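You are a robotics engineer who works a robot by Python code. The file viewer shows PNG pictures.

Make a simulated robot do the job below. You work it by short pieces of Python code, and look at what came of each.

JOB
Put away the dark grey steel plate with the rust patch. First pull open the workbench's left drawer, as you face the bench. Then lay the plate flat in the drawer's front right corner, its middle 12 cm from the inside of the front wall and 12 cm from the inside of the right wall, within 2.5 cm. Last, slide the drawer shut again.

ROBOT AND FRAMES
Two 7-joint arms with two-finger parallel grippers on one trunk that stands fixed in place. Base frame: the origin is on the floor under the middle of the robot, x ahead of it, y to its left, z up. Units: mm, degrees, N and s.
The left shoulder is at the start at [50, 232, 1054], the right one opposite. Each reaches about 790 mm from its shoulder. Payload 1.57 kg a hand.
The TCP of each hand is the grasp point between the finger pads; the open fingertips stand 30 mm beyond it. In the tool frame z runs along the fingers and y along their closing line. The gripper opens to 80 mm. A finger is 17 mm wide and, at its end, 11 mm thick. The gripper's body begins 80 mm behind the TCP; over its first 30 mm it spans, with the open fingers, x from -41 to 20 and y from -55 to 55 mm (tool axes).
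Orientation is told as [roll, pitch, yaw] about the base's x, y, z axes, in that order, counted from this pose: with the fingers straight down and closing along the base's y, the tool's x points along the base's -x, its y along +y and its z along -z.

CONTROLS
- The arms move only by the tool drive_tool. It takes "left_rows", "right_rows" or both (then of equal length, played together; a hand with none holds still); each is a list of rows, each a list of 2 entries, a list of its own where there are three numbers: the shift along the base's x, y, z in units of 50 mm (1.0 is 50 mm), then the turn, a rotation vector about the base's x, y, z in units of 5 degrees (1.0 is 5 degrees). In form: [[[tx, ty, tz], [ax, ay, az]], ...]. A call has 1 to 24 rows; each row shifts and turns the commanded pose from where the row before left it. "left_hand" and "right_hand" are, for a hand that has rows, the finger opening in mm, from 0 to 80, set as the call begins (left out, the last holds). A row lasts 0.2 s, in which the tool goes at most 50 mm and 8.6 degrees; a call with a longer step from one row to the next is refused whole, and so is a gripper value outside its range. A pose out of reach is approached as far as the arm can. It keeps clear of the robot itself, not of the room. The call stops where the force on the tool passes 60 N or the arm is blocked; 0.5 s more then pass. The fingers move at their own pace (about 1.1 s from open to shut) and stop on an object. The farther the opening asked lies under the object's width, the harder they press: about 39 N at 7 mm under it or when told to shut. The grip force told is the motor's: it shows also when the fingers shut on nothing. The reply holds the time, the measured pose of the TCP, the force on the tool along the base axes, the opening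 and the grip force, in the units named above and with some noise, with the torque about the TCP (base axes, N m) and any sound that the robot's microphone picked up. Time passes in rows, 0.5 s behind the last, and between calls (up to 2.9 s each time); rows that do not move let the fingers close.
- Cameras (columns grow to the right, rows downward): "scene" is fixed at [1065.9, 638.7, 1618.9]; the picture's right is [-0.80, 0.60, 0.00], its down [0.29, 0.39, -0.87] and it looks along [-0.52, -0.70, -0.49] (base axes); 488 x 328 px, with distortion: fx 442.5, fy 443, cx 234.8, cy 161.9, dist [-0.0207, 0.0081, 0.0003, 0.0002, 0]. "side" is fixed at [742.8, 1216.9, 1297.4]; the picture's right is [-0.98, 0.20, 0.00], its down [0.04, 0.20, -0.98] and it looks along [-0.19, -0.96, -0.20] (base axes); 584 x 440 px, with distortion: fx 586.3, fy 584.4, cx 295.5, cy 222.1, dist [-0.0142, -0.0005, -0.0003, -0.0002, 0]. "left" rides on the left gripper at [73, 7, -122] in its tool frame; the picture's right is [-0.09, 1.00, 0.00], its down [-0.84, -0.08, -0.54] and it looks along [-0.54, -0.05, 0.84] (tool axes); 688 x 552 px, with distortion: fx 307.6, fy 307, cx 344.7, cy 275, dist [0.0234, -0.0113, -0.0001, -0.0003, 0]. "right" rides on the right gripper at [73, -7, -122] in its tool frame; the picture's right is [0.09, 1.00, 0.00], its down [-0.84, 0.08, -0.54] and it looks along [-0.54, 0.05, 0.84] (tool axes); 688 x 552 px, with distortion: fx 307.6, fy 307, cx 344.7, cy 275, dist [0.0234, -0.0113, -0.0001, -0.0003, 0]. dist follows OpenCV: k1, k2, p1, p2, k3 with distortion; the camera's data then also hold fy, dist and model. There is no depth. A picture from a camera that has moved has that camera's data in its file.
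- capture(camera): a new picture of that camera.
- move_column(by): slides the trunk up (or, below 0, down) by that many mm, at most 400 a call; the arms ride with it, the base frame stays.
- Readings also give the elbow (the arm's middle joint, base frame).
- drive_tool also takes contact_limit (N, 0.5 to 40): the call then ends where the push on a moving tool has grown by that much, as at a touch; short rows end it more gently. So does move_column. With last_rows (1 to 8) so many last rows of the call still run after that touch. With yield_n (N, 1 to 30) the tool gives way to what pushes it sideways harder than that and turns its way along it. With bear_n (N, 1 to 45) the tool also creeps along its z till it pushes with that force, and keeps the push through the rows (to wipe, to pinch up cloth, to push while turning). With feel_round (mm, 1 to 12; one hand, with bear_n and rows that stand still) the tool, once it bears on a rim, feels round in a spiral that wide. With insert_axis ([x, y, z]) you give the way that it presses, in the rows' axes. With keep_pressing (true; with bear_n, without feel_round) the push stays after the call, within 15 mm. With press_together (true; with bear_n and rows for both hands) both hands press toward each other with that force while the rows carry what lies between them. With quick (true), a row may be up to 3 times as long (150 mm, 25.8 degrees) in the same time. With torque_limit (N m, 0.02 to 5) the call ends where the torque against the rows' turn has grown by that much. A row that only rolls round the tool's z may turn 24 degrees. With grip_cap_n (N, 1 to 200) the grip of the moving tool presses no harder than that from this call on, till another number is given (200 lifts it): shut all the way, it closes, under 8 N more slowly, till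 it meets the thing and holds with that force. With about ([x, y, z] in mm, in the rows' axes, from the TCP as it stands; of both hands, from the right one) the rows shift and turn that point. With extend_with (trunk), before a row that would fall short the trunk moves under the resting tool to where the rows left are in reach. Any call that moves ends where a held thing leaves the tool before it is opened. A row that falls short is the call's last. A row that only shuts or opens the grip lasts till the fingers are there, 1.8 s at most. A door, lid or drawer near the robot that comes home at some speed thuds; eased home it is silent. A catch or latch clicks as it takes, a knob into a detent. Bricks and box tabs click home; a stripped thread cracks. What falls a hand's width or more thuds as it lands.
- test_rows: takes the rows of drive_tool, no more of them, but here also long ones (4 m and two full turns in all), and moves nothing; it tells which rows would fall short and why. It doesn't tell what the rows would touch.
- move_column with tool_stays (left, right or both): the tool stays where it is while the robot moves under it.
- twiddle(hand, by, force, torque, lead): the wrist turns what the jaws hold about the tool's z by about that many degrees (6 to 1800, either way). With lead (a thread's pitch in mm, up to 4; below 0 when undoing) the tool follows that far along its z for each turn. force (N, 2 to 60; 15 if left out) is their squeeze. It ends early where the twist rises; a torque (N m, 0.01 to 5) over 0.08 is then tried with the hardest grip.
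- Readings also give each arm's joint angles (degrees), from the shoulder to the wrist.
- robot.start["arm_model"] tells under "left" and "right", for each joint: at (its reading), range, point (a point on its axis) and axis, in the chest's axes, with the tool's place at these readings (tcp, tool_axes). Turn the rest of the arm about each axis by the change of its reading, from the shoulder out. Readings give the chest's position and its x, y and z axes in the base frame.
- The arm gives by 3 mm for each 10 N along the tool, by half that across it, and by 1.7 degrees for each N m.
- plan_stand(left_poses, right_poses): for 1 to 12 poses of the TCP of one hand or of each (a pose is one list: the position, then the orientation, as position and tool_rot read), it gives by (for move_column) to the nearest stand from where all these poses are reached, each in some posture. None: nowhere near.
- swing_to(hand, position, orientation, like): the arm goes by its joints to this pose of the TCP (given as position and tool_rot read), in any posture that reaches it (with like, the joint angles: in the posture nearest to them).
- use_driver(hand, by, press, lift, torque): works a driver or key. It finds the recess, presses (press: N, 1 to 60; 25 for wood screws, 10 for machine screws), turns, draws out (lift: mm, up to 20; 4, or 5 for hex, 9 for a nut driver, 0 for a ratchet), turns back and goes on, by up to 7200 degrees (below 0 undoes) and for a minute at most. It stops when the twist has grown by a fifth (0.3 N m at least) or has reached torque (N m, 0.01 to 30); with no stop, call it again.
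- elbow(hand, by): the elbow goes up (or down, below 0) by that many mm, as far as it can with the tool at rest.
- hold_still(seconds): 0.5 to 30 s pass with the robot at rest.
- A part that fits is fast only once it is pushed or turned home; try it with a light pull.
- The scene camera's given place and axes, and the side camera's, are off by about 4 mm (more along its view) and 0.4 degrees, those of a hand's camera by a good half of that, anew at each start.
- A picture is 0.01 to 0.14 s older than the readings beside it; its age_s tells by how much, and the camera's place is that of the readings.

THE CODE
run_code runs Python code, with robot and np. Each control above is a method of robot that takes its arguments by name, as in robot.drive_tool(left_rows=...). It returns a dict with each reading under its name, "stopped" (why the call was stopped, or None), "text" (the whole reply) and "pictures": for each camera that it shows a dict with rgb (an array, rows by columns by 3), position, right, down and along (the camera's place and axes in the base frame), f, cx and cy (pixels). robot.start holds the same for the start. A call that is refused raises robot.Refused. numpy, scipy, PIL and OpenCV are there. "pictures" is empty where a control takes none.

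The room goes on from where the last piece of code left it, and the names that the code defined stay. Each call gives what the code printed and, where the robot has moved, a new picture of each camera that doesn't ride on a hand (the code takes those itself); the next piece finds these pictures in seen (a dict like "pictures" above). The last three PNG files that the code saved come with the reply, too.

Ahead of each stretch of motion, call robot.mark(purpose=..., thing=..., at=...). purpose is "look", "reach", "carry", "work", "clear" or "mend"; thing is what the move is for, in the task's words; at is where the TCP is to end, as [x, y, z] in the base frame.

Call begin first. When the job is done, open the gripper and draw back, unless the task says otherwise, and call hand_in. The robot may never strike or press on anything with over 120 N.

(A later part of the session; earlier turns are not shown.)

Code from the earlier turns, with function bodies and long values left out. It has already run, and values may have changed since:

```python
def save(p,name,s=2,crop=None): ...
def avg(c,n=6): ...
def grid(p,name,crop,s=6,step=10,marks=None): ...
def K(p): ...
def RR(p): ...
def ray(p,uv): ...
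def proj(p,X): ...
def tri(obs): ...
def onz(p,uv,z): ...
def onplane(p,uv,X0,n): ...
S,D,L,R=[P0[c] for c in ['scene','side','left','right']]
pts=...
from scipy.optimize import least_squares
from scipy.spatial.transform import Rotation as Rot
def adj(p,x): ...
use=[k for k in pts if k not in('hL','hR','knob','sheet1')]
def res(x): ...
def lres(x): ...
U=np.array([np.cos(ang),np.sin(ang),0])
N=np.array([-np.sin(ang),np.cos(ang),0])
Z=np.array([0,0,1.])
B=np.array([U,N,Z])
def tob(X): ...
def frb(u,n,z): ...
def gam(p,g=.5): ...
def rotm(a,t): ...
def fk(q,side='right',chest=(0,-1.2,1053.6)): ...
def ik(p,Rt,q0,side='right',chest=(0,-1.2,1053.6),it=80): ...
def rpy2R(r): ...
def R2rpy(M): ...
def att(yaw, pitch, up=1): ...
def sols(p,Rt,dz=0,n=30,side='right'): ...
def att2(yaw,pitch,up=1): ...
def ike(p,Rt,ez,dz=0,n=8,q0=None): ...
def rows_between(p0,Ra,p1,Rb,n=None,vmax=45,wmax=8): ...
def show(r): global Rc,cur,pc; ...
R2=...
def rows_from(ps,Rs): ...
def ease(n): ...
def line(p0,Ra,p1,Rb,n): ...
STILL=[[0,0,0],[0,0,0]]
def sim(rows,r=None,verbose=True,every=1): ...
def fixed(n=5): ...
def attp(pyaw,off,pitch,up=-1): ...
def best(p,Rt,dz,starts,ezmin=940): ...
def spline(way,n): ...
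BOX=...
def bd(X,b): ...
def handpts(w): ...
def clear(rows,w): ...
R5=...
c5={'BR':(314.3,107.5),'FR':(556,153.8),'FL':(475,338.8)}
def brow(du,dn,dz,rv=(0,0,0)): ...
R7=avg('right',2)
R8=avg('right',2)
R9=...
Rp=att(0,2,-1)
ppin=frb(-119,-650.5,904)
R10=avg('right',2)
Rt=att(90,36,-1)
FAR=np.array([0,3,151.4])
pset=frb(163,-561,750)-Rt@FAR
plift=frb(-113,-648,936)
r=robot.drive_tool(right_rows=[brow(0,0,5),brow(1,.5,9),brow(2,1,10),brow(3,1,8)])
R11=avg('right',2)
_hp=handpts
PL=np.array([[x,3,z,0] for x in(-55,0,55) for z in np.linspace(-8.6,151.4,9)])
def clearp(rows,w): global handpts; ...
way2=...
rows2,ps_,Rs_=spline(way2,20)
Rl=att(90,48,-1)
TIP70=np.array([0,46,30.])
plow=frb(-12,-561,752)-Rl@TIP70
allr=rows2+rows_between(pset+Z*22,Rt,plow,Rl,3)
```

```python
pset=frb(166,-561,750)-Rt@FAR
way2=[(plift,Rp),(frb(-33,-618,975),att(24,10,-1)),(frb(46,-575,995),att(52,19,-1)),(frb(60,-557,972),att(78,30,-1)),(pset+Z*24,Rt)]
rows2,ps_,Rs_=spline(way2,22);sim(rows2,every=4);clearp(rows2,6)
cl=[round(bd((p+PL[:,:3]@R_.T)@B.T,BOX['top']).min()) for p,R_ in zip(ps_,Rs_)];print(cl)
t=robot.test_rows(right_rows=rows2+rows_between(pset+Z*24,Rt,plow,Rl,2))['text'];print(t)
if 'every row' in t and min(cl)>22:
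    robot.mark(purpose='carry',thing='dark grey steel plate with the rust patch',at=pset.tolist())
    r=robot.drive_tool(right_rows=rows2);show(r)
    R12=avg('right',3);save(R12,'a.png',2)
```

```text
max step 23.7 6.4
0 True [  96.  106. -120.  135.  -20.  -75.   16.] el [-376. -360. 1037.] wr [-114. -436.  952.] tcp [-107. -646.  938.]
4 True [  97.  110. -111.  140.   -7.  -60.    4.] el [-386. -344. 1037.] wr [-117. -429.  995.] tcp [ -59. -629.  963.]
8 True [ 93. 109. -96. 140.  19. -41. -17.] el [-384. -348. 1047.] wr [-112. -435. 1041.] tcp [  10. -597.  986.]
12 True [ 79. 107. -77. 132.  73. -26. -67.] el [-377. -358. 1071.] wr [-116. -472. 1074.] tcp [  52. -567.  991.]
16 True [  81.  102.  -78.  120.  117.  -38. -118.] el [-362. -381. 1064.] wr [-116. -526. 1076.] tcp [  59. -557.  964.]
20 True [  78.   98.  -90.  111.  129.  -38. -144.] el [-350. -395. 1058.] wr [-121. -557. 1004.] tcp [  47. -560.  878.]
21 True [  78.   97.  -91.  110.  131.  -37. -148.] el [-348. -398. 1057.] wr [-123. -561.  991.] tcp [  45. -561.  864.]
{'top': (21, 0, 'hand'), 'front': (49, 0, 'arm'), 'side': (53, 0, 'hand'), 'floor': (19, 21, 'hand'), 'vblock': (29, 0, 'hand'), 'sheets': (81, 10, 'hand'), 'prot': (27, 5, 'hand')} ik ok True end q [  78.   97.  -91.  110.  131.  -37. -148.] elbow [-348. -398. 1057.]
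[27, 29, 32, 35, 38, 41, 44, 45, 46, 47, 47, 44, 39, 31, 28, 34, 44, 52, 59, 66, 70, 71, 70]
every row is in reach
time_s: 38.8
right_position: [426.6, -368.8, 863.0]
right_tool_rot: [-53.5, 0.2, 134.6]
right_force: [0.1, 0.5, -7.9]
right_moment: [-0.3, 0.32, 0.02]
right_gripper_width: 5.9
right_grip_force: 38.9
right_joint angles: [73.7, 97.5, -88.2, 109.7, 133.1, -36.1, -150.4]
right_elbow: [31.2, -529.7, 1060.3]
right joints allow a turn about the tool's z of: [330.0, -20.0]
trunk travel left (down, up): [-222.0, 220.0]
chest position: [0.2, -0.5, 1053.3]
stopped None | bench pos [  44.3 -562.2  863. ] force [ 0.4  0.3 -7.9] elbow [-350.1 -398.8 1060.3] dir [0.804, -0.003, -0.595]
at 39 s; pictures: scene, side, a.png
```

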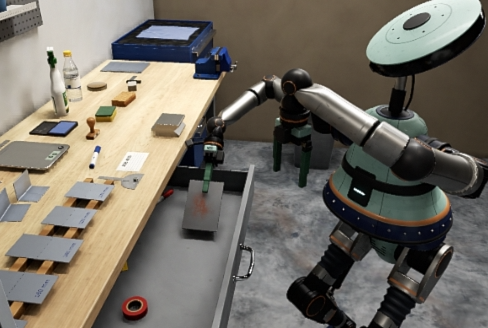

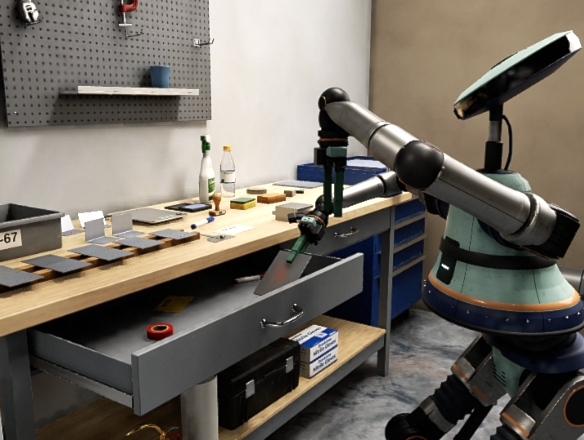

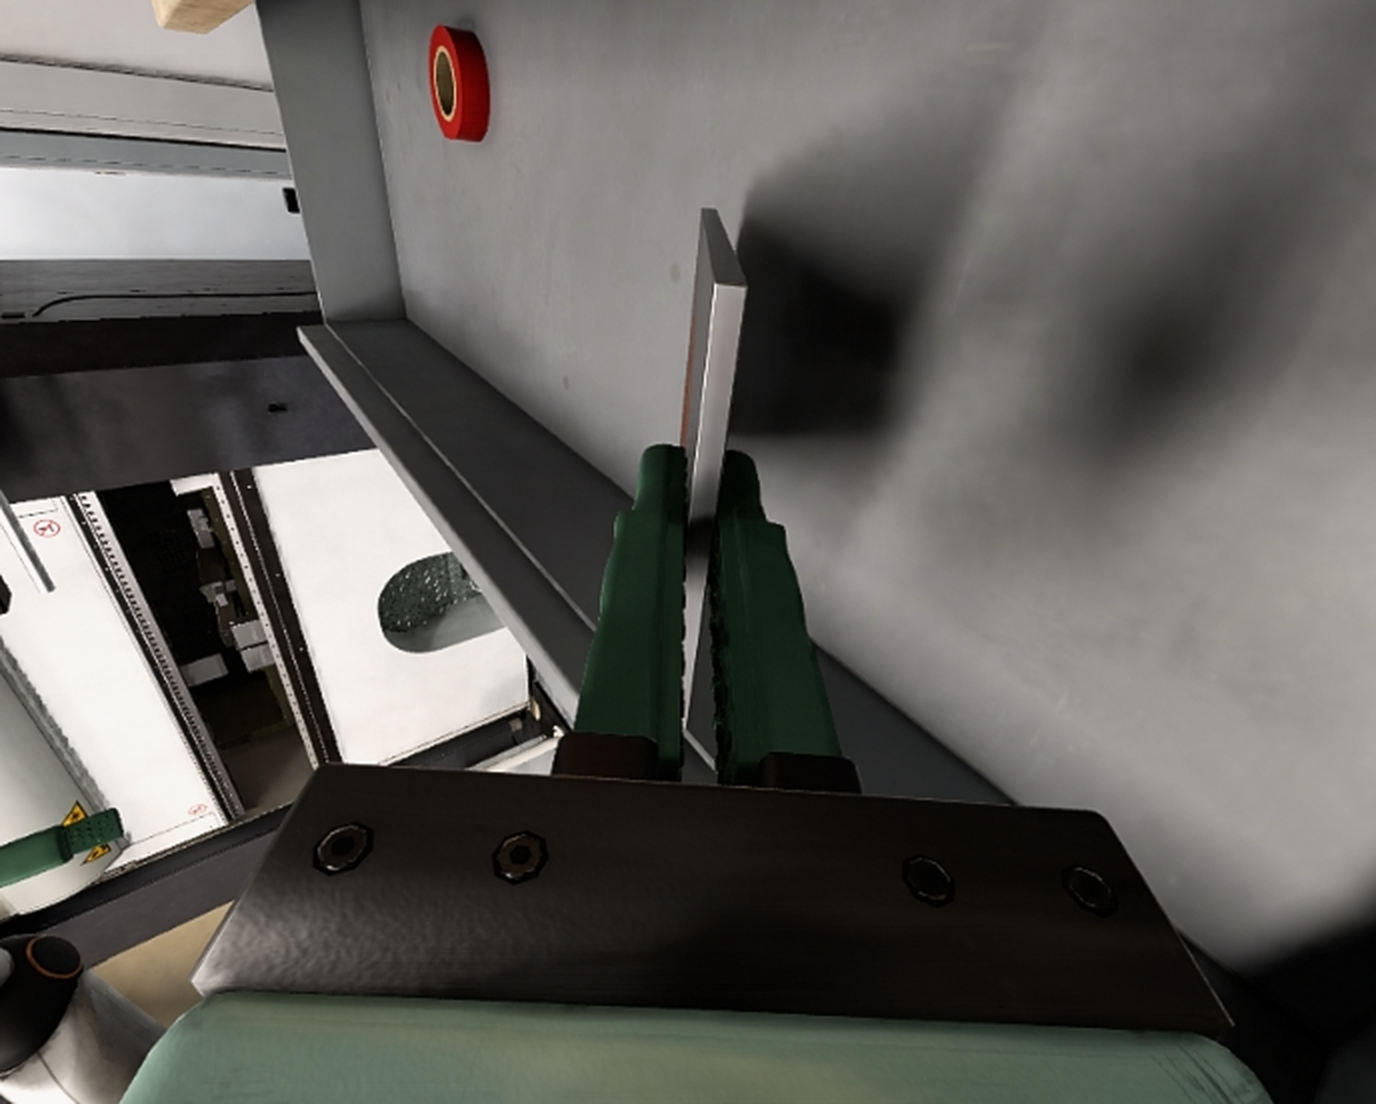

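```python
S12,D12=fixed(4);p12,Rc12=pc.copy(),Rc.copy()
def adjh(p,x):
    q=dict(p);M0=RR(p);M=M0@Rot.from_rotvec(np.radians(x[3:6])).as_matrix()
    q['position']=np.array(p['position'])+M0@x[:3];q['right'],q['down'],q['along']=M.T;return q
HC={'R':R,'R2':R2,'R5':R5,'R7':R7,'R8':R8,'R9':R9,'R10':R10,'R12':R12}
nm={id(S):'S',id(D):'D',id(L):'L',id(R):'R'}
PT={k:[(nm[id(p)],uv) for p,uv in pts[k]] for k in use+['hL']}
for k in c5: PT[k].append(('R5',c5[k]))
PT['hL'].append(('R2',(325,218.5)));PT['hR']=[('R2',(328.5,98.5)),('D',(198.3,285.3))]
PT['blockBLtop']+=[('R5',(364,73)),('R7',(269,60)),('R8',(217,55))]
PT['blockFLbot']+=[('R5',(628,98)),('R7',(528,85)),('R8',(416,75)),('R9',(356,70.5)),('R10',(370,69))]
PT['oBR']=[('R9',(333,103.6)),('R8',(291,107))];PT['oFR']=[('R9',(361.5,138.5)),('R8',(568,167))]
LN={'swtop':(N,[-108,0,831],[('R5',(640,244.3)),('R5',(687,258.5)),('R7',(568,233)),('R7',(687,272)),('R8',(547,227)),('R8',(687,272)),('R9',(480,200)),('R9',(687,358)),('R10',(510,215)),('R10',(687,368)),('S',(178,166.3)),('S',(226.2,170.2)),('S',(247,171.8)),('D',(300,252.2)),('D',(338,258.8))]),
'swfloor':(N,[-108,0,750],[('R5',(618,274)),('R5',(687,299)),('R8',(529,260)),('R8',(687,322)),('R9',(687,525)),('S',(168,184.7)),('S',(220,189.5)),('S',(241,191.2)),('D',(277,272)),('D',(300,277))]),
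'fwfloor':(U,[0,-446,750],[('R12',(203,159)),('R12',(316,248)),('R12',(410,322)),('R12',(507,401))]),
'fptopin':(U,[0,-441,856],[('S',(249.7,164.2)),('S',(232.2,239)),('D',(356,251.8)),('D',(302,276.6)),('D',(222,313.5)),('R12',(286,352))])}
keys=list(PT)
def camset(x):
    cs={'S':adj(S,x[:6]),'D':adj(D,x[6:12]),'L':adj(L,x[12:18])}
    for k in HC: cs[k]=adjh(HC[k],x[18:24])
    return cs
def res2(x):
    cs=camset(x);r=[];sg=lambda c:0.4 if c in'SDLR' else 1.2
    for j,k in enumerate(keys):
        for c,uv in PT[k]: r+=list((proj(cs[c],x[24+3*j:27+3*j])[0]-uv)/sg(c))
    o=24+3*len(keys)
    for j,(k,(d,X0,obs)) in enumerate(LN.items()):
        X=frb(*x[o+3*j:o+3*j+3]);r+=list((x[o+3*j:o+3*j+3]-X0)/100)
        for c,uv in obs:
            oo,dd=ray(cs[c],uv);nn=np.cross(d,X-oo);r.append(nn@dd/np.linalg.norm(nn)*cs[c]['f']/sg(c))
    r.append((x[o+5]-x[o+8])/1)
    r+=list(x[:24]/np.array([3]*3+[.3]*3+[3]*3+[.3]*3+[1.7]*3+[.17]*3+[1.7]*3+[.17]*3))
    return np.array(r)
x0=np.r_[np.zeros(24),np.concatenate([tri([(camset(np.zeros(24))[c],uv) for c,uv in PT[k]])[0] for k in keys]),np.concatenate([v[1] for v in LN.values()])]
s3=least_squares(res2,x0,loss='soft_l1',max_nfev=25);CX=s3.x[:24].reshape(4,6);print(CX.round(2).tolist(),s3.cost,len(s3.fun))
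for j,k in enumerate(keys): print(k,tob(s3.x[24+3*j:27+3*j]))
print(list(LN),s3.x[24+3*len(keys):].reshape(-1,3))
S12,D12=fixed(4)
mk=[pc+Rc@[x,-3,z] for x in(-55,55) for z in(-8.6,151.4)]
grid(gam(S12,.7),'a.png',(150,130,270,250),9,10,proj(S12,mk))
```

```text
[[1.82, 1.03, -0.12, 0.26, -0.04, 0.11], [-0.62, -0.02, 0.74, 0.08, -0.11, -0.14], [0.53, 2.6, -0.39, 0.05, -0.07, 0.21], [-0.29, -5.63, 0.17, -0.34, 0.07, -0.16]] 127.08070068810433 178
BR [-175.2 -890.1  902. ]
FR [-176.4 -730.8  901.2]
FL [ -67.5 -730.   901.7]
BL [ -65.7 -889.   902.5]
protR [  74.3 -755.3  898.6]
protL [ 164.  -754.7  899.1]
blockFLtop [-199.6 -717.1  943.3]
blockBLtop [-198.6 -804.5  946.6]
blockFLbot [-199.  -716.5  897.8]
cardFL [  64.2 -775.9  900.5]
roll [ 178.6 -825.   472. ]
hL [ 377.4 -745.3  795.4]
hR [ 248.4 -743.8  794.8]
oBR [-176.  -803.1  902.8]
oFR [-177.  -644.9  903.3]
['swtop', 'swfloor', 'fwfloor', 'fptopin'] [[-129.5   -0.   812.1]
 [ -79.6   -0.1  760. ]
 [   0.  -465.1  760. ]
 [  -0.  -440.   855.5]]
at 39 s; pictures: a.png
```

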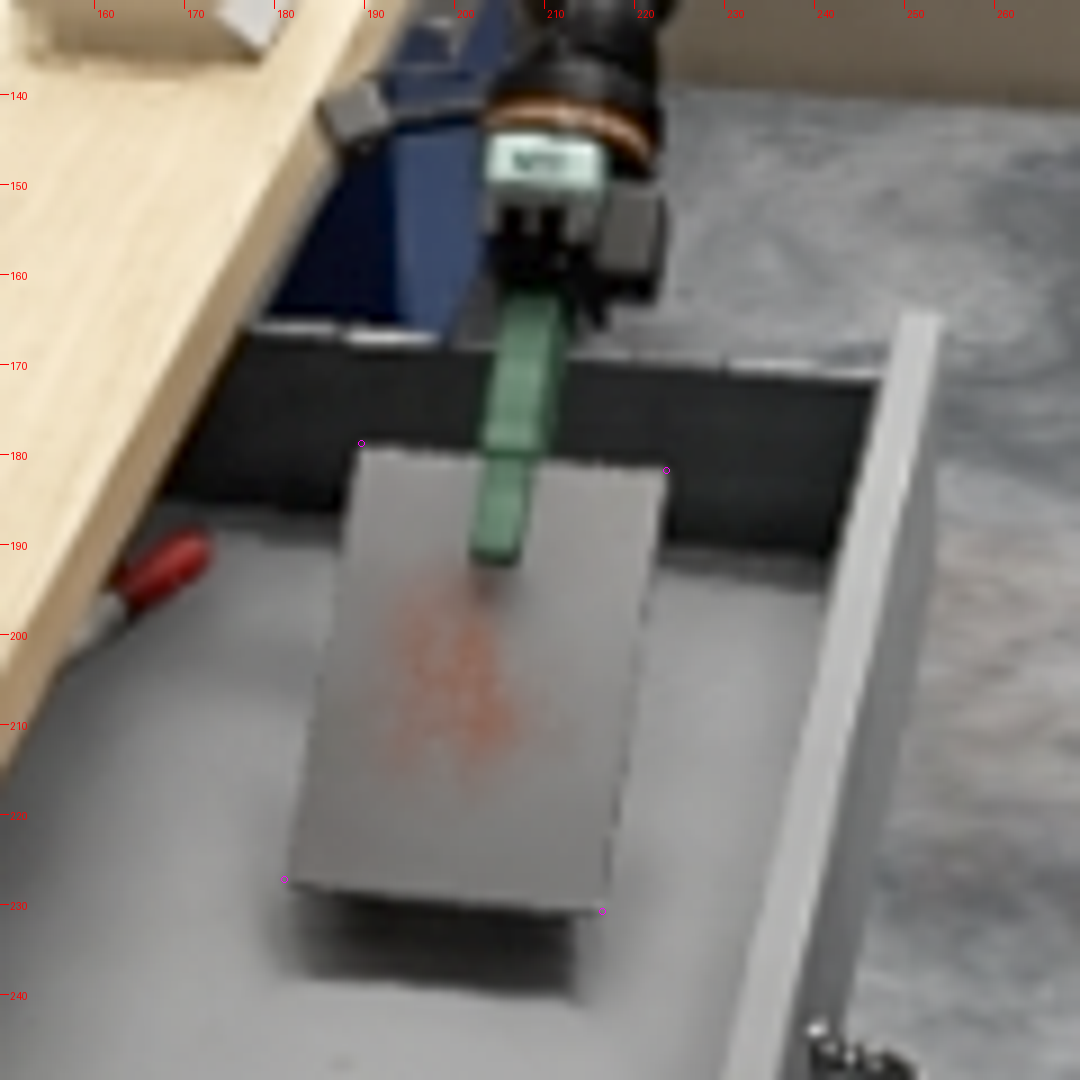

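```python
hobs=[o for o in LN['swfloor'][2] if o[0] not in('S','D')]
LN['swtop']=(N,[-108,0,831],hobs+[o for o in LN['swtop'][2] if o[0] in('S','D')])
LN['swfloor']=(N,[-108,0,750],[o for o in LN['swfloor'][2] if o[0] in('S','D')])
LN['fwtop']=(U,[0,-446,831],[('R12',(165,163.5)),('R12',(296,316)),('R12',(357,384))])
def res3(x):
    o=24+3*len(keys);cs=camset(x)
    ex=[(proj(cs['S'],p12+Rc12@h)[0]-uv)/.6 for h,uv in [([55,-3,-8.6],(189.5,179)),([-55,-3,-8.6],(223.5,181.3)),([55,-3,151.4],(181.3,227.7)),([-55,-3,151.4],(216.6,230.8))]]
    return np.r_[res2(x),(x[o]-x[o+3])/1,(x[o+7]-x[o+13])/1,(x[o+2]-x[o+14])/2,np.concatenate(ex)]
x0=np.r_[x0[:24+3*len(keys)],np.concatenate([v[1] for v in LN.values()])]
s3=least_squares(res3,x0,loss='soft_l1',max_nfev=25);CX=s3.x[:24].reshape(4,6);print(CX.round(2).tolist(),s3.cost,len(s3.fun))
for j,k in enumerate(keys[:4]): print(k,tob(s3.x[24+3*j:27+3*j]))
print(list(LN),s3.x[24+3*len(keys):].reshape(-1,3))
```

```text
[[1.95, -0.15, -0.77, 0.29, 0.04, 0.11], [-0.59, 0.12, 1.54, 0.11, -0.02, -0.13], [0.39, 2.8, -0.29, 0.05, -0.04, 0.24], [0.03, -5.09, 0.28, -0.33, 0.1, -0.06]] 34.78240495745524 185
BR [-174.9 -889.4  901.8]
FR [-175.9 -730.2  901.3]
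FL [ -67.2 -729.4  901.9]
BL [ -65.5 -888.4  902.4]
['swtop', 'swfloor', 'fwfloor', 'fptopin', 'fwtop'] [[-107.5    0.   825.6]
 [-107.5    0.   743.7]
 [  -0.  -448.4  743.5]
 [  -0.  -440.   855.5]
 [   0.  -448.2  829.2]]
at 39 s; pictures: none, as the robot has not moved
```

```python
rows=[brow(0,-2.5,-7),brow(0,-2,-7)]+[brow(0,0,-2)]*11
robot.mark(purpose='carry',thing='dark grey steel plate with the rust patch',at=frb(44,-567,839).tolist())
r=robot.drive_tool(right_rows=rows,contact_limit=3);show(r)
print('far edge',tob(pc+Rc@FAR))
R13=avg('right',2);save(R13,'a.png',1.5)
```

```text
time_s: 41.5
right_position: [429.7, -371.3, 837.1]
right_tool_rot: [-54.1, 0.0, 134.7]
right_force: [-0.7, -1.3, -5.4]
right_moment: [-0.22, 0.19, -0.01]
right_gripper_width: 5.9
right_grip_force: 39.3
right_joint angles: [72.3, 95.6, -92.0, 107.1, 138.7, -33.0, -158.5]
right_elbow: [40.8, -528.9, 1055.6]
right joints allow a turn about the tool's z of: [330.0, -10.0]
trunk travel left (down, up): [-223.0, 220.0]
chest position: [-0.0, -0.5, 1053.3]
stopped in row 10 (right hand): the force on the tool changed by as much as was asked; the commanded pose now lies on the row's line, as far along as the tool got
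stopped stopped in row 10 (right hand): the force on the tool changed by as much as was asked; the commanded pose now lies on the row's line, as far along as the tool got | bench pos [  44.8 -566.1  837.1] force [-1.4 -0.4 -5.4] elbow [-342.7 -404.9 1055.6] dir [0.81, 0.001, -0.586]
far edge [ 165.6 -566.   745.9]
at 41 s; pictures: scene, side, a.png
```

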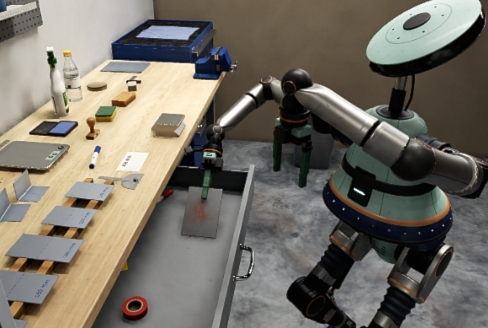

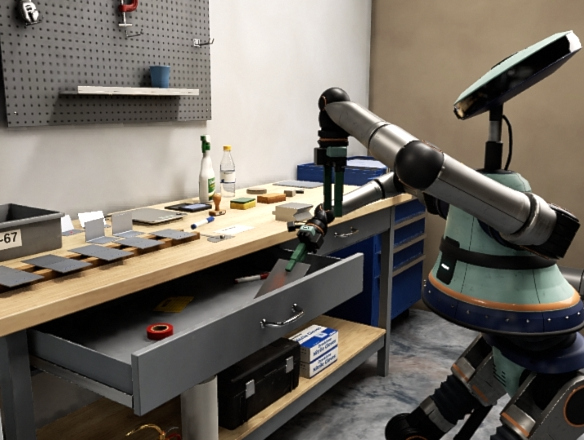

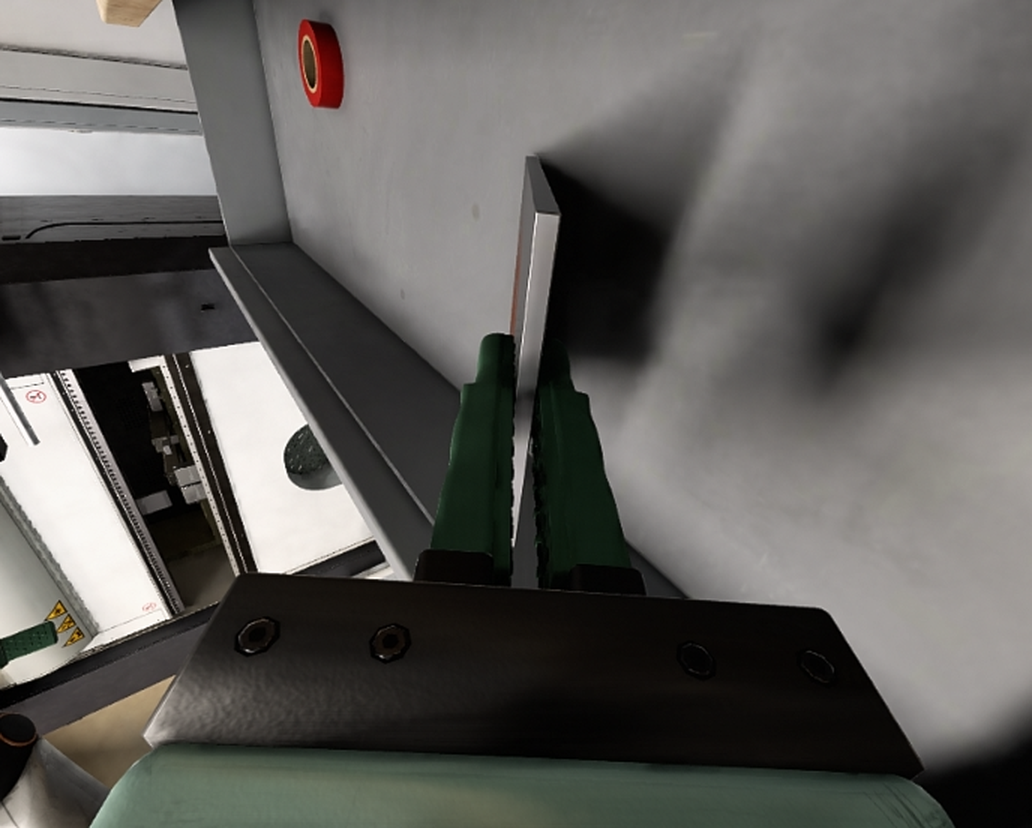

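```python
robot.mark(purpose='carry',thing='dark grey steel plate with the rust patch',at=frb(3,-566,802).tolist())
r=robot.drive_tool(right_rows=[STILL],right_hand=70);show(r)
R14=adjh(avg('right',2),CX[3]);save(gam(R14,.7),'a.png',2)
```

```text
time_s: 42.4
right_position: [429.7, -370.4, 837.6]
right_tool_rot: [-53.9, 0.0, 134.5]
right_force: [0.2, -0.6, -4.6]
right_mean force: [-0.5, -0.28, -4.29]
right_moment: [0.06, -0.02, -0.01]
right_gripper_width: 70.6
right_grip_force: 2.5
right_joint angles: [72.1, 95.4, -91.8, 107.1, 138.2, -32.9, -157.9]
right_elbow: [42.9, -525.8, 1053.9]
right joints allow a turn about the tool's z of: [330.0, -10.0]
trunk travel left (down, up): [-223.0, 220.0]
chest position: [-0.2, -0.4, 1053.3]
stopped None | bench pos [  45.4 -565.5  837.6] force [-0.3 -0.6 -4.6] elbow [-339.  -404.2 1053.9] dir [0.808, -0.002, -0.589]
at 42 s; pictures: scene, side, a.png
```

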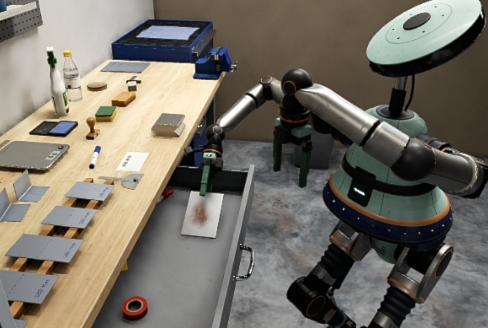

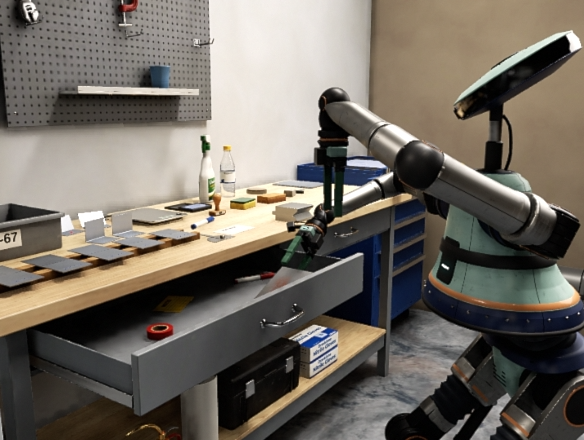

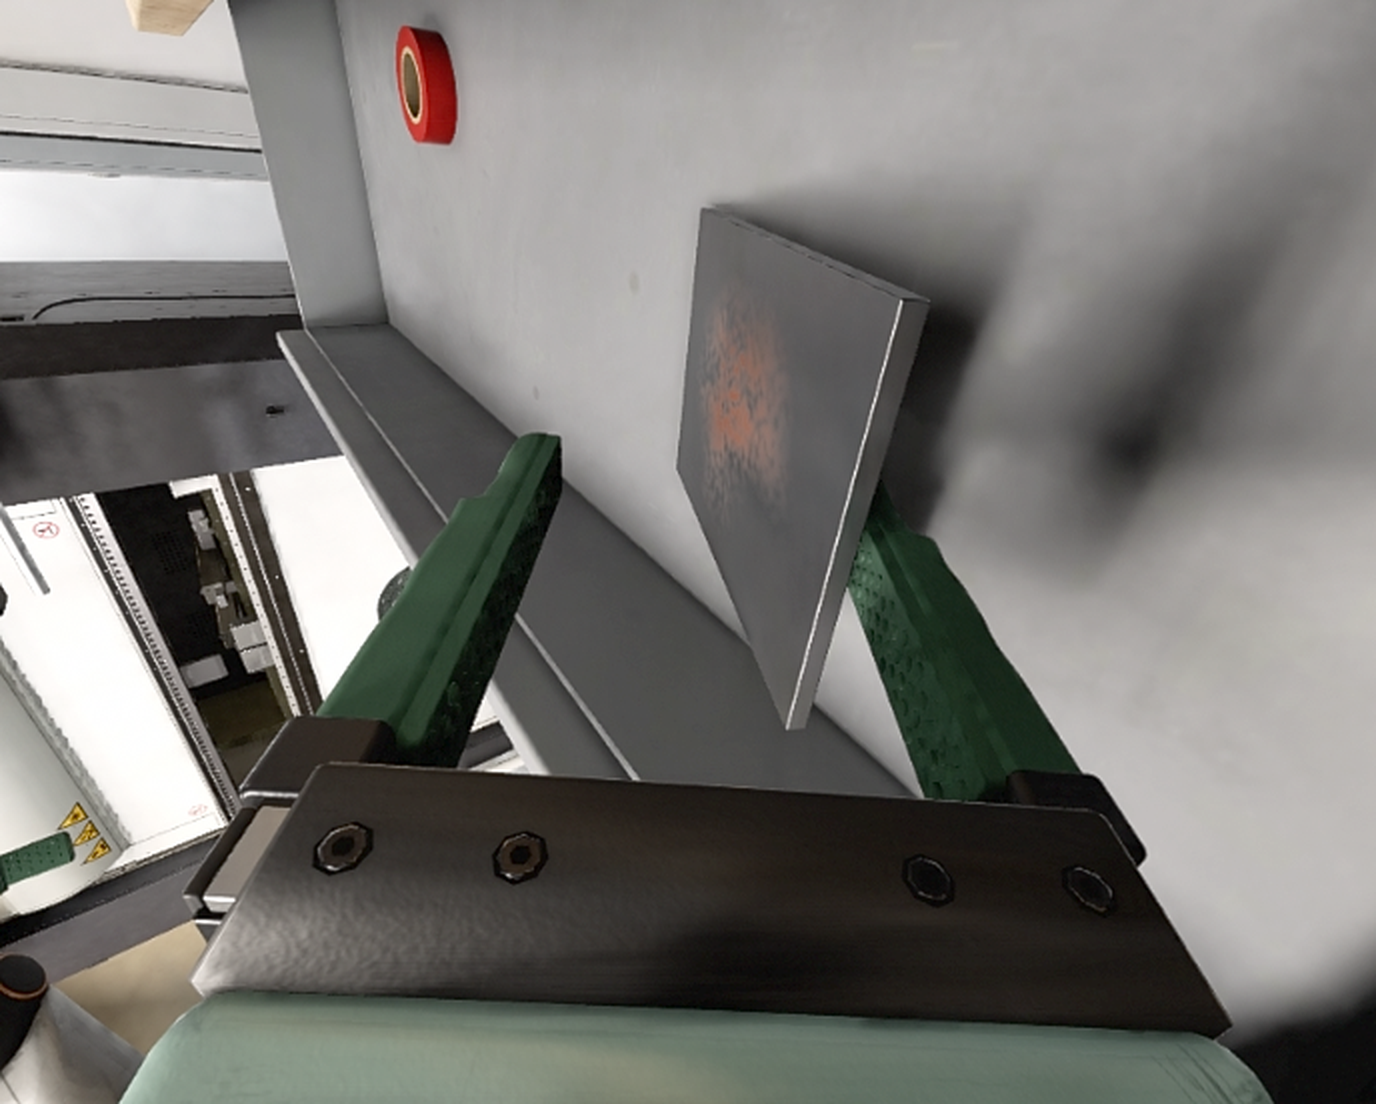

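```python
BOX['floor']=([-116,-900,738],[735,-440,746]);BOX['side']=([-116,-740,741],[-107,-440,830])
TIP70=np.array([0,46.3,30.])
def tippath(way,n,TIPv):
    _,ts,Rs=spline(way,n);ps=[t-R_@TIPv for t,R_ in zip(ts,Rs)];return rows_from(ps,Rs),ps,Rs
t0=pc+Rc@TIP70;print(tob(t0))
way=[(t0,Rc),(frb(23,-566,756),att(90,46,-1)),(frb(11,-566,749),att(90,50,-1)),(frb(-14,-566,748.5),att(90,54,-1))]
rows,ps_,Rs_=tippath(way,16,TIP70);clear(rows,70.6)
t=robot.test_rows(right_rows=rows)['text'];print(t)
if 'every row' in t:
    robot.mark(purpose='carry',thing='dark grey steel plate with the rust patch',at=ps_[-1].tolist())
    r=robot.drive_tool(right_rows=rows);show(r);print('tip',tob(pc+Rc@TIP70))
    R15=adjh(avg('right',2),CX[3]);save(gam(R15,.7),'a.png',2)
```

```text
[  42.3 -565.5  782.5]
max step 6.0 1.5
{'top': (27, 5, 'hand'), 'front': (82, 0, 'hand'), 'side': (18, 15, 'hand'), 'floor': (1, 11, 'hand'), 'vblock': (120, 0, 'arm'), 'sheets': (218, 6, 'hand'), 'prot': (129, 5, 'hand')} ik ok True end q [  70.   95.  -88.  107.  113.  -44. -136.] elbow [-338. -407. 1055.]
every row is in reach
time_s: 46.7
right_position: [402.4, -398.0, 801.0]
right_tool_rot: [-36.2, 0.1, 134.6]
right_force: [0.6, -1.0, 0.4]
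right_moment: [0.02, 0.0, 0.0]
right_gripper_width: 70.1
right_grip_force: 0.0
right_joint angles: [69.4, 95.1, -87.2, 107.8, 112.4, -43.7, -135.8]
right_elbow: [39.9, -525.3, 1056.2]
right joints allow a turn about the tool's z of: [310.0, -30.0]
trunk travel left (down, up): [-223.0, 220.0]
chest position: [0.8, 0.9, 1054.5]
stopped None | bench pos [   6.6 -565.9  801. ] force [-0.3 -1.1  0.4] elbow [-340.8 -401.7 1056.2] dir [0.591, -0.002, -0.807]
tip [ -13.1 -566.   749.4]
at 47 s; pictures: scene, side, a.png
```

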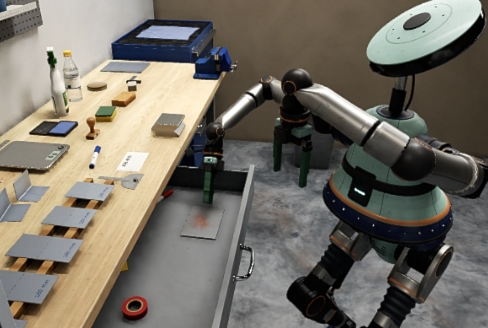

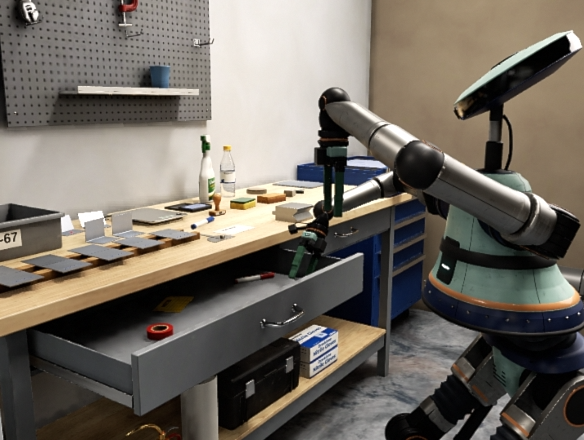

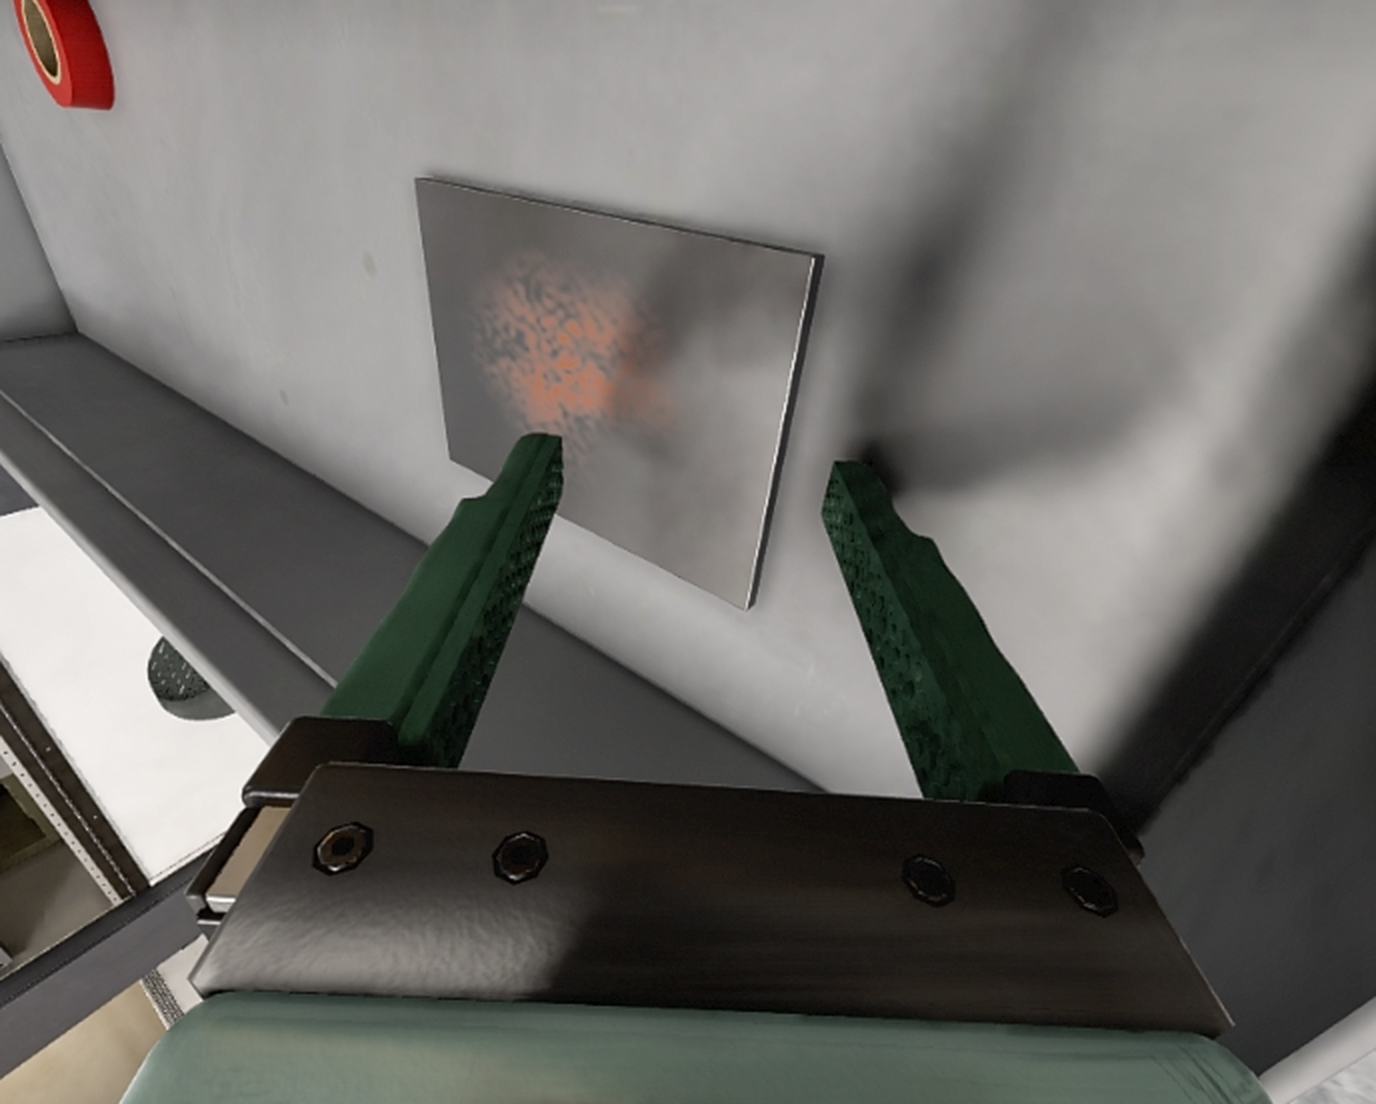

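```python
cs=[tob(onz(R15,uv,752)) for uv in [(207.5,89.5),(407,128.5),(374,304.5),(224.5,229)]]
print(cs,np.mean(cs,0))
print('front junction',[tob(onz(R15,uv,746)) for uv in [(38,166),(214,272),(262,301.5),(413,395)]])
print('right junction',[tob(onz(R15,uv,746)) for uv in [(575,406),(620,350),(680,272)]])
grid(gam(R15,.4),'a.png',(500,160,688,552),3,20,proj(R15,[frb(-107.5,n,746) for n in range(-640,-440,20)]))
```

```text
[array([ 166.9, -624.3,  752. ]), array([  11., -624.,  752.]), array([  11. , -516.8,  752. ]), array([ 168.8, -517.1,  752. ])] [  89.4 -570.5  752. ]
front junction [array([ 733.3, -446. ,  746. ]), array([ 207.4, -451. ,  746. ]), array([ 131.8, -451. ,  746. ]), array([ -30.3, -451. ,  746. ])]
right junction [array([-107.2, -511.7,  746. ]), array([-106.8, -552.2,  746. ]), array([-106. , -592.8,  746. ])]
at 47 s; pictures: a.png
```

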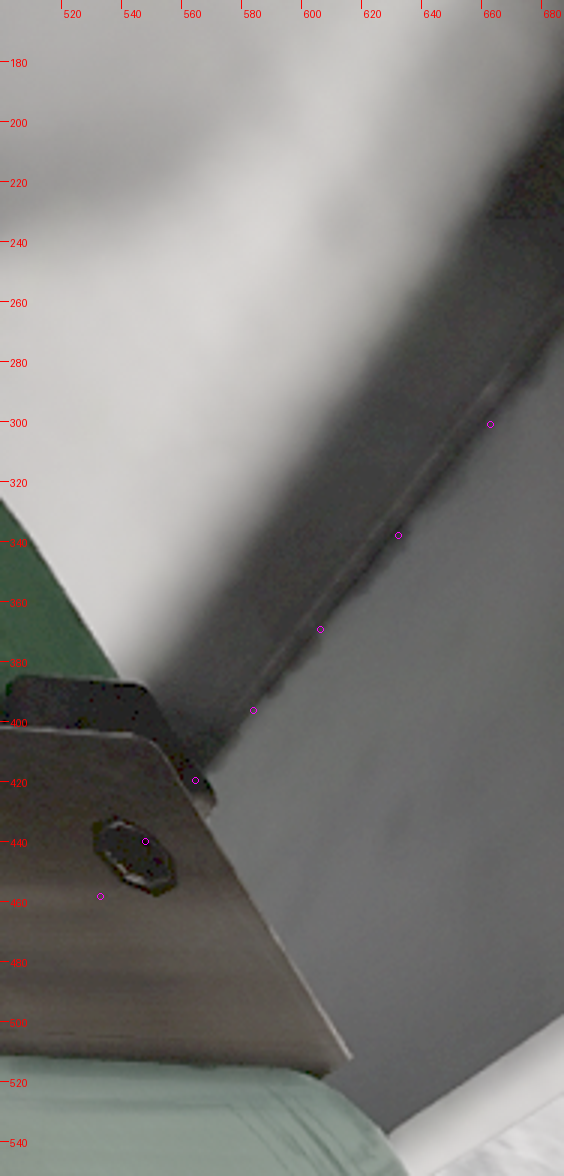

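```python
Rs=att(90,54,-1);TIP70=np.array([0,46,30.]);t0=pc+Rc@TIP70
way=[(t0,Rc),(frb(-2,-566.3,763),Rs),(frb(40,-567,767),Rs),(frb(67,-567.5,760),Rs),(frb(70,-567.5,754),Rs)]
rows,ps_,Rs_=tippath(way,8,TIP70);rows+=[brow(0,0,-3),brow(0,0,-2.5),brow(0,0,-1.5)]
print([tob(p+Rs@TIP70).round() for p in ps_])
robot.mark(purpose='reach',thing='dark grey steel plate with the rust patch',at=(ps_[-1]-Z*2).tolist())
r=robot.drive_tool(right_rows=rows);show(r);print('tip',tob(pc+Rc@TIP70))
R16=adjh(avg('right',2),CX[3]);save(gam(R16,.7),'a.png',2)
```

```text
max step 16.3 0.1
[array([ -13., -566.,  750.]), array([  -9., -566.,  756.]), array([  -2., -566.,  763.]), array([  11., -567.,  765.]), array([  27., -567.,  767.]), array([  43., -567.,  767.]), array([  58., -567.,  764.]), array([  67., -567.,  760.]), array([  70., -567.,  754.])]
time_s: 49.1
right_position: [461.6, -341.3, 804.3]
right_tool_rot: [-35.7, 0.0, 134.7]
right_force: [-3.0, 0.4, 9.9]
right_moment: [-0.16, 0.23, -0.02]
right_gripper_width: 69.6
right_grip_force: 0.0
right_joint angles: [70.0, 81.2, -83.2, 104.0, 101.3, -45.8, -120.0]
right_elbow: [112.5, -519.2, 1035.2]
right joints allow a turn about the tool's z of: [290.0, -50.0]
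trunk travel left (down, up): [-223.0, 220.0]
chest position: [-0.6, -0.5, 1053.8]
stopped None | bench pos [  88.5 -567.2  804.3] force [-1.9  2.4  9.9] elbow [-284.8 -448.4 1035.2] dir [0.584, 0.001, -0.812]
tip [  68.7 -567.2  753.1]
at 49 s; pictures: scene, side, a.png
```

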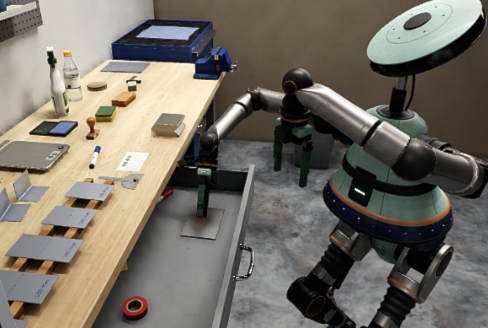

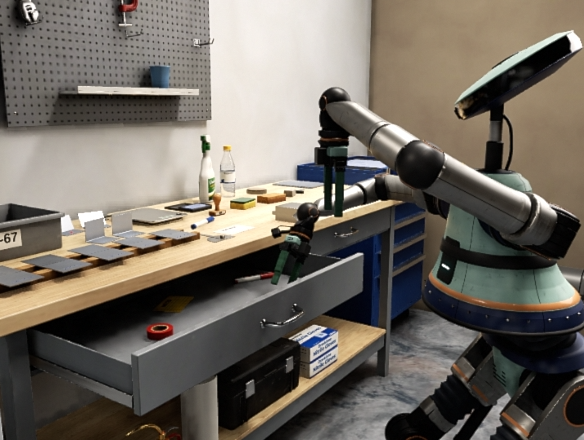

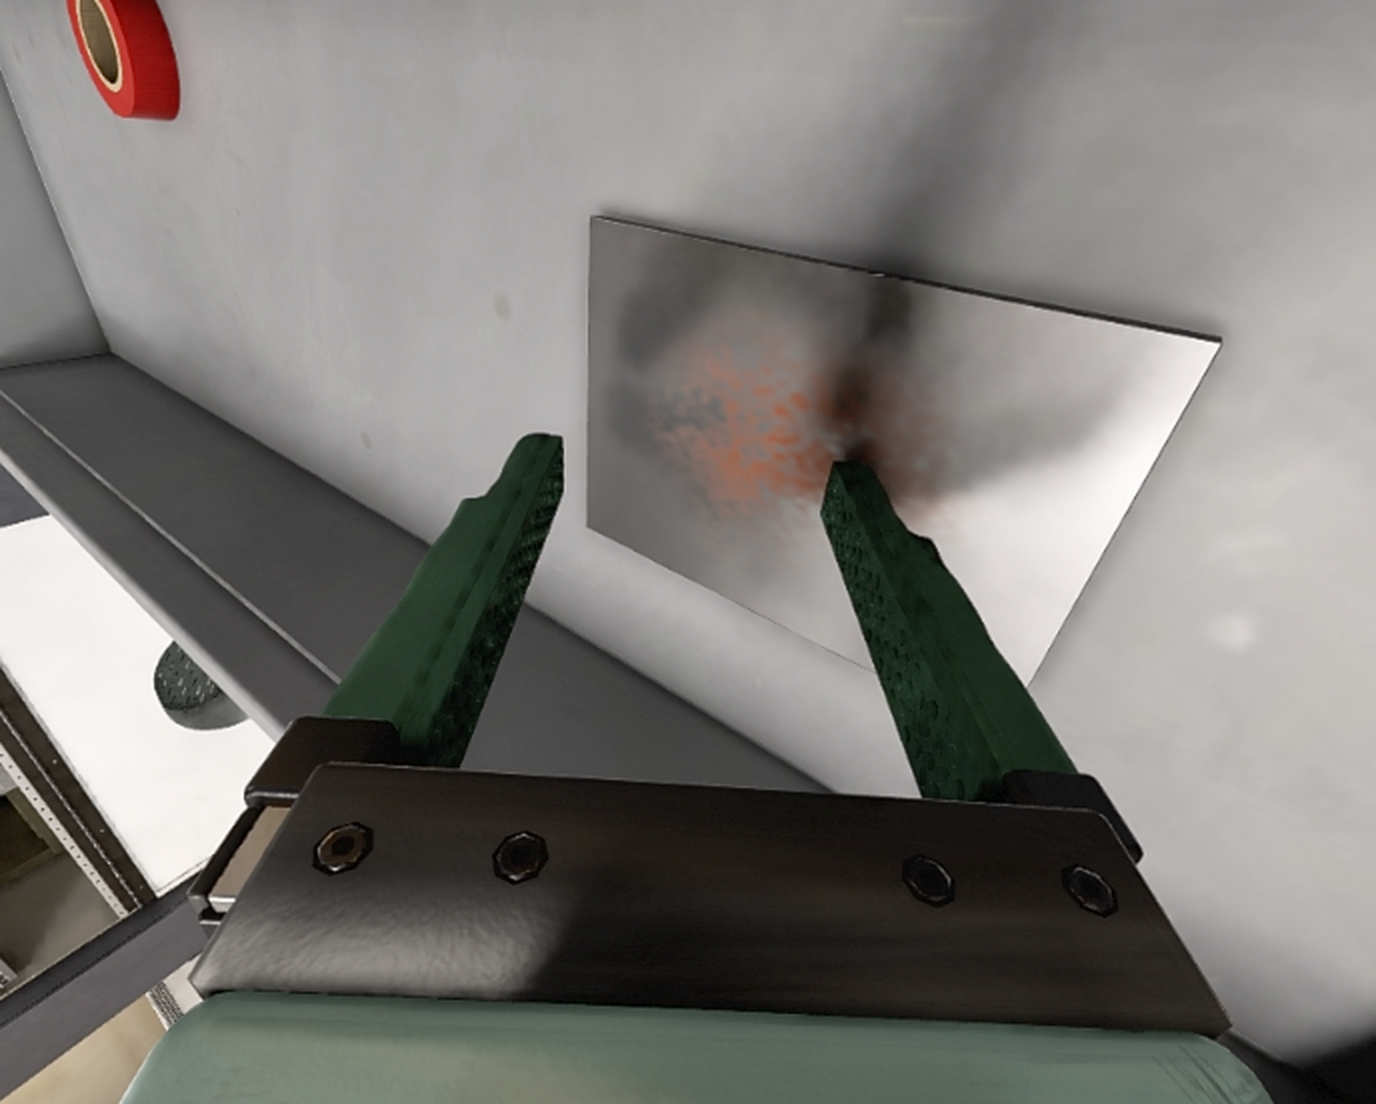

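```python
tgt=pc-U*79-Z*1.5
robot.mark(purpose='carry',thing='dark grey steel plate with the rust patch',at=tgt.tolist())
r=robot.drive_tool(right_rows=line(pc,Rc,tgt,Rc,11));show(r);print('tip',tob(pc+Rc@TIP70))
R17=adjh(avg('right',3),CX[3]);save(gam(R17,.6),'a.png',2)
```

```text
time_s: 51.7
right_position: [408.5, -395.5, 803.8]
right_tool_rot: [-36.2, 0.3, 134.8]
right_force: [1.5, 0.6, 13.0]
right_moment: [-0.11, 0.13, 0.05]
right_gripper_width: 69.0
right_grip_force: 0.0
right_joint angles: [66.4, 94.0, -83.6, 106.9, 112.4, -44.0, -135.4]
right_elbow: [49.1, -529.4, 1055.9]
right joints allow a turn about the tool's z of: [300.0, -30.0]
trunk travel left (down, up): [-223.0, 220.0]
chest position: [-0.7, -0.3, 1053.7]
stopped None | bench pos [  12.7 -568.4  803.8] force [ 1.5 -0.6 13. ] elbow [-337.1 -411.1 1055.9] dir [0.591, -0.003, -0.807]
tip [  -6.7 -568.8  752.4]
at 52 s; pictures: scene, side, a.png
```

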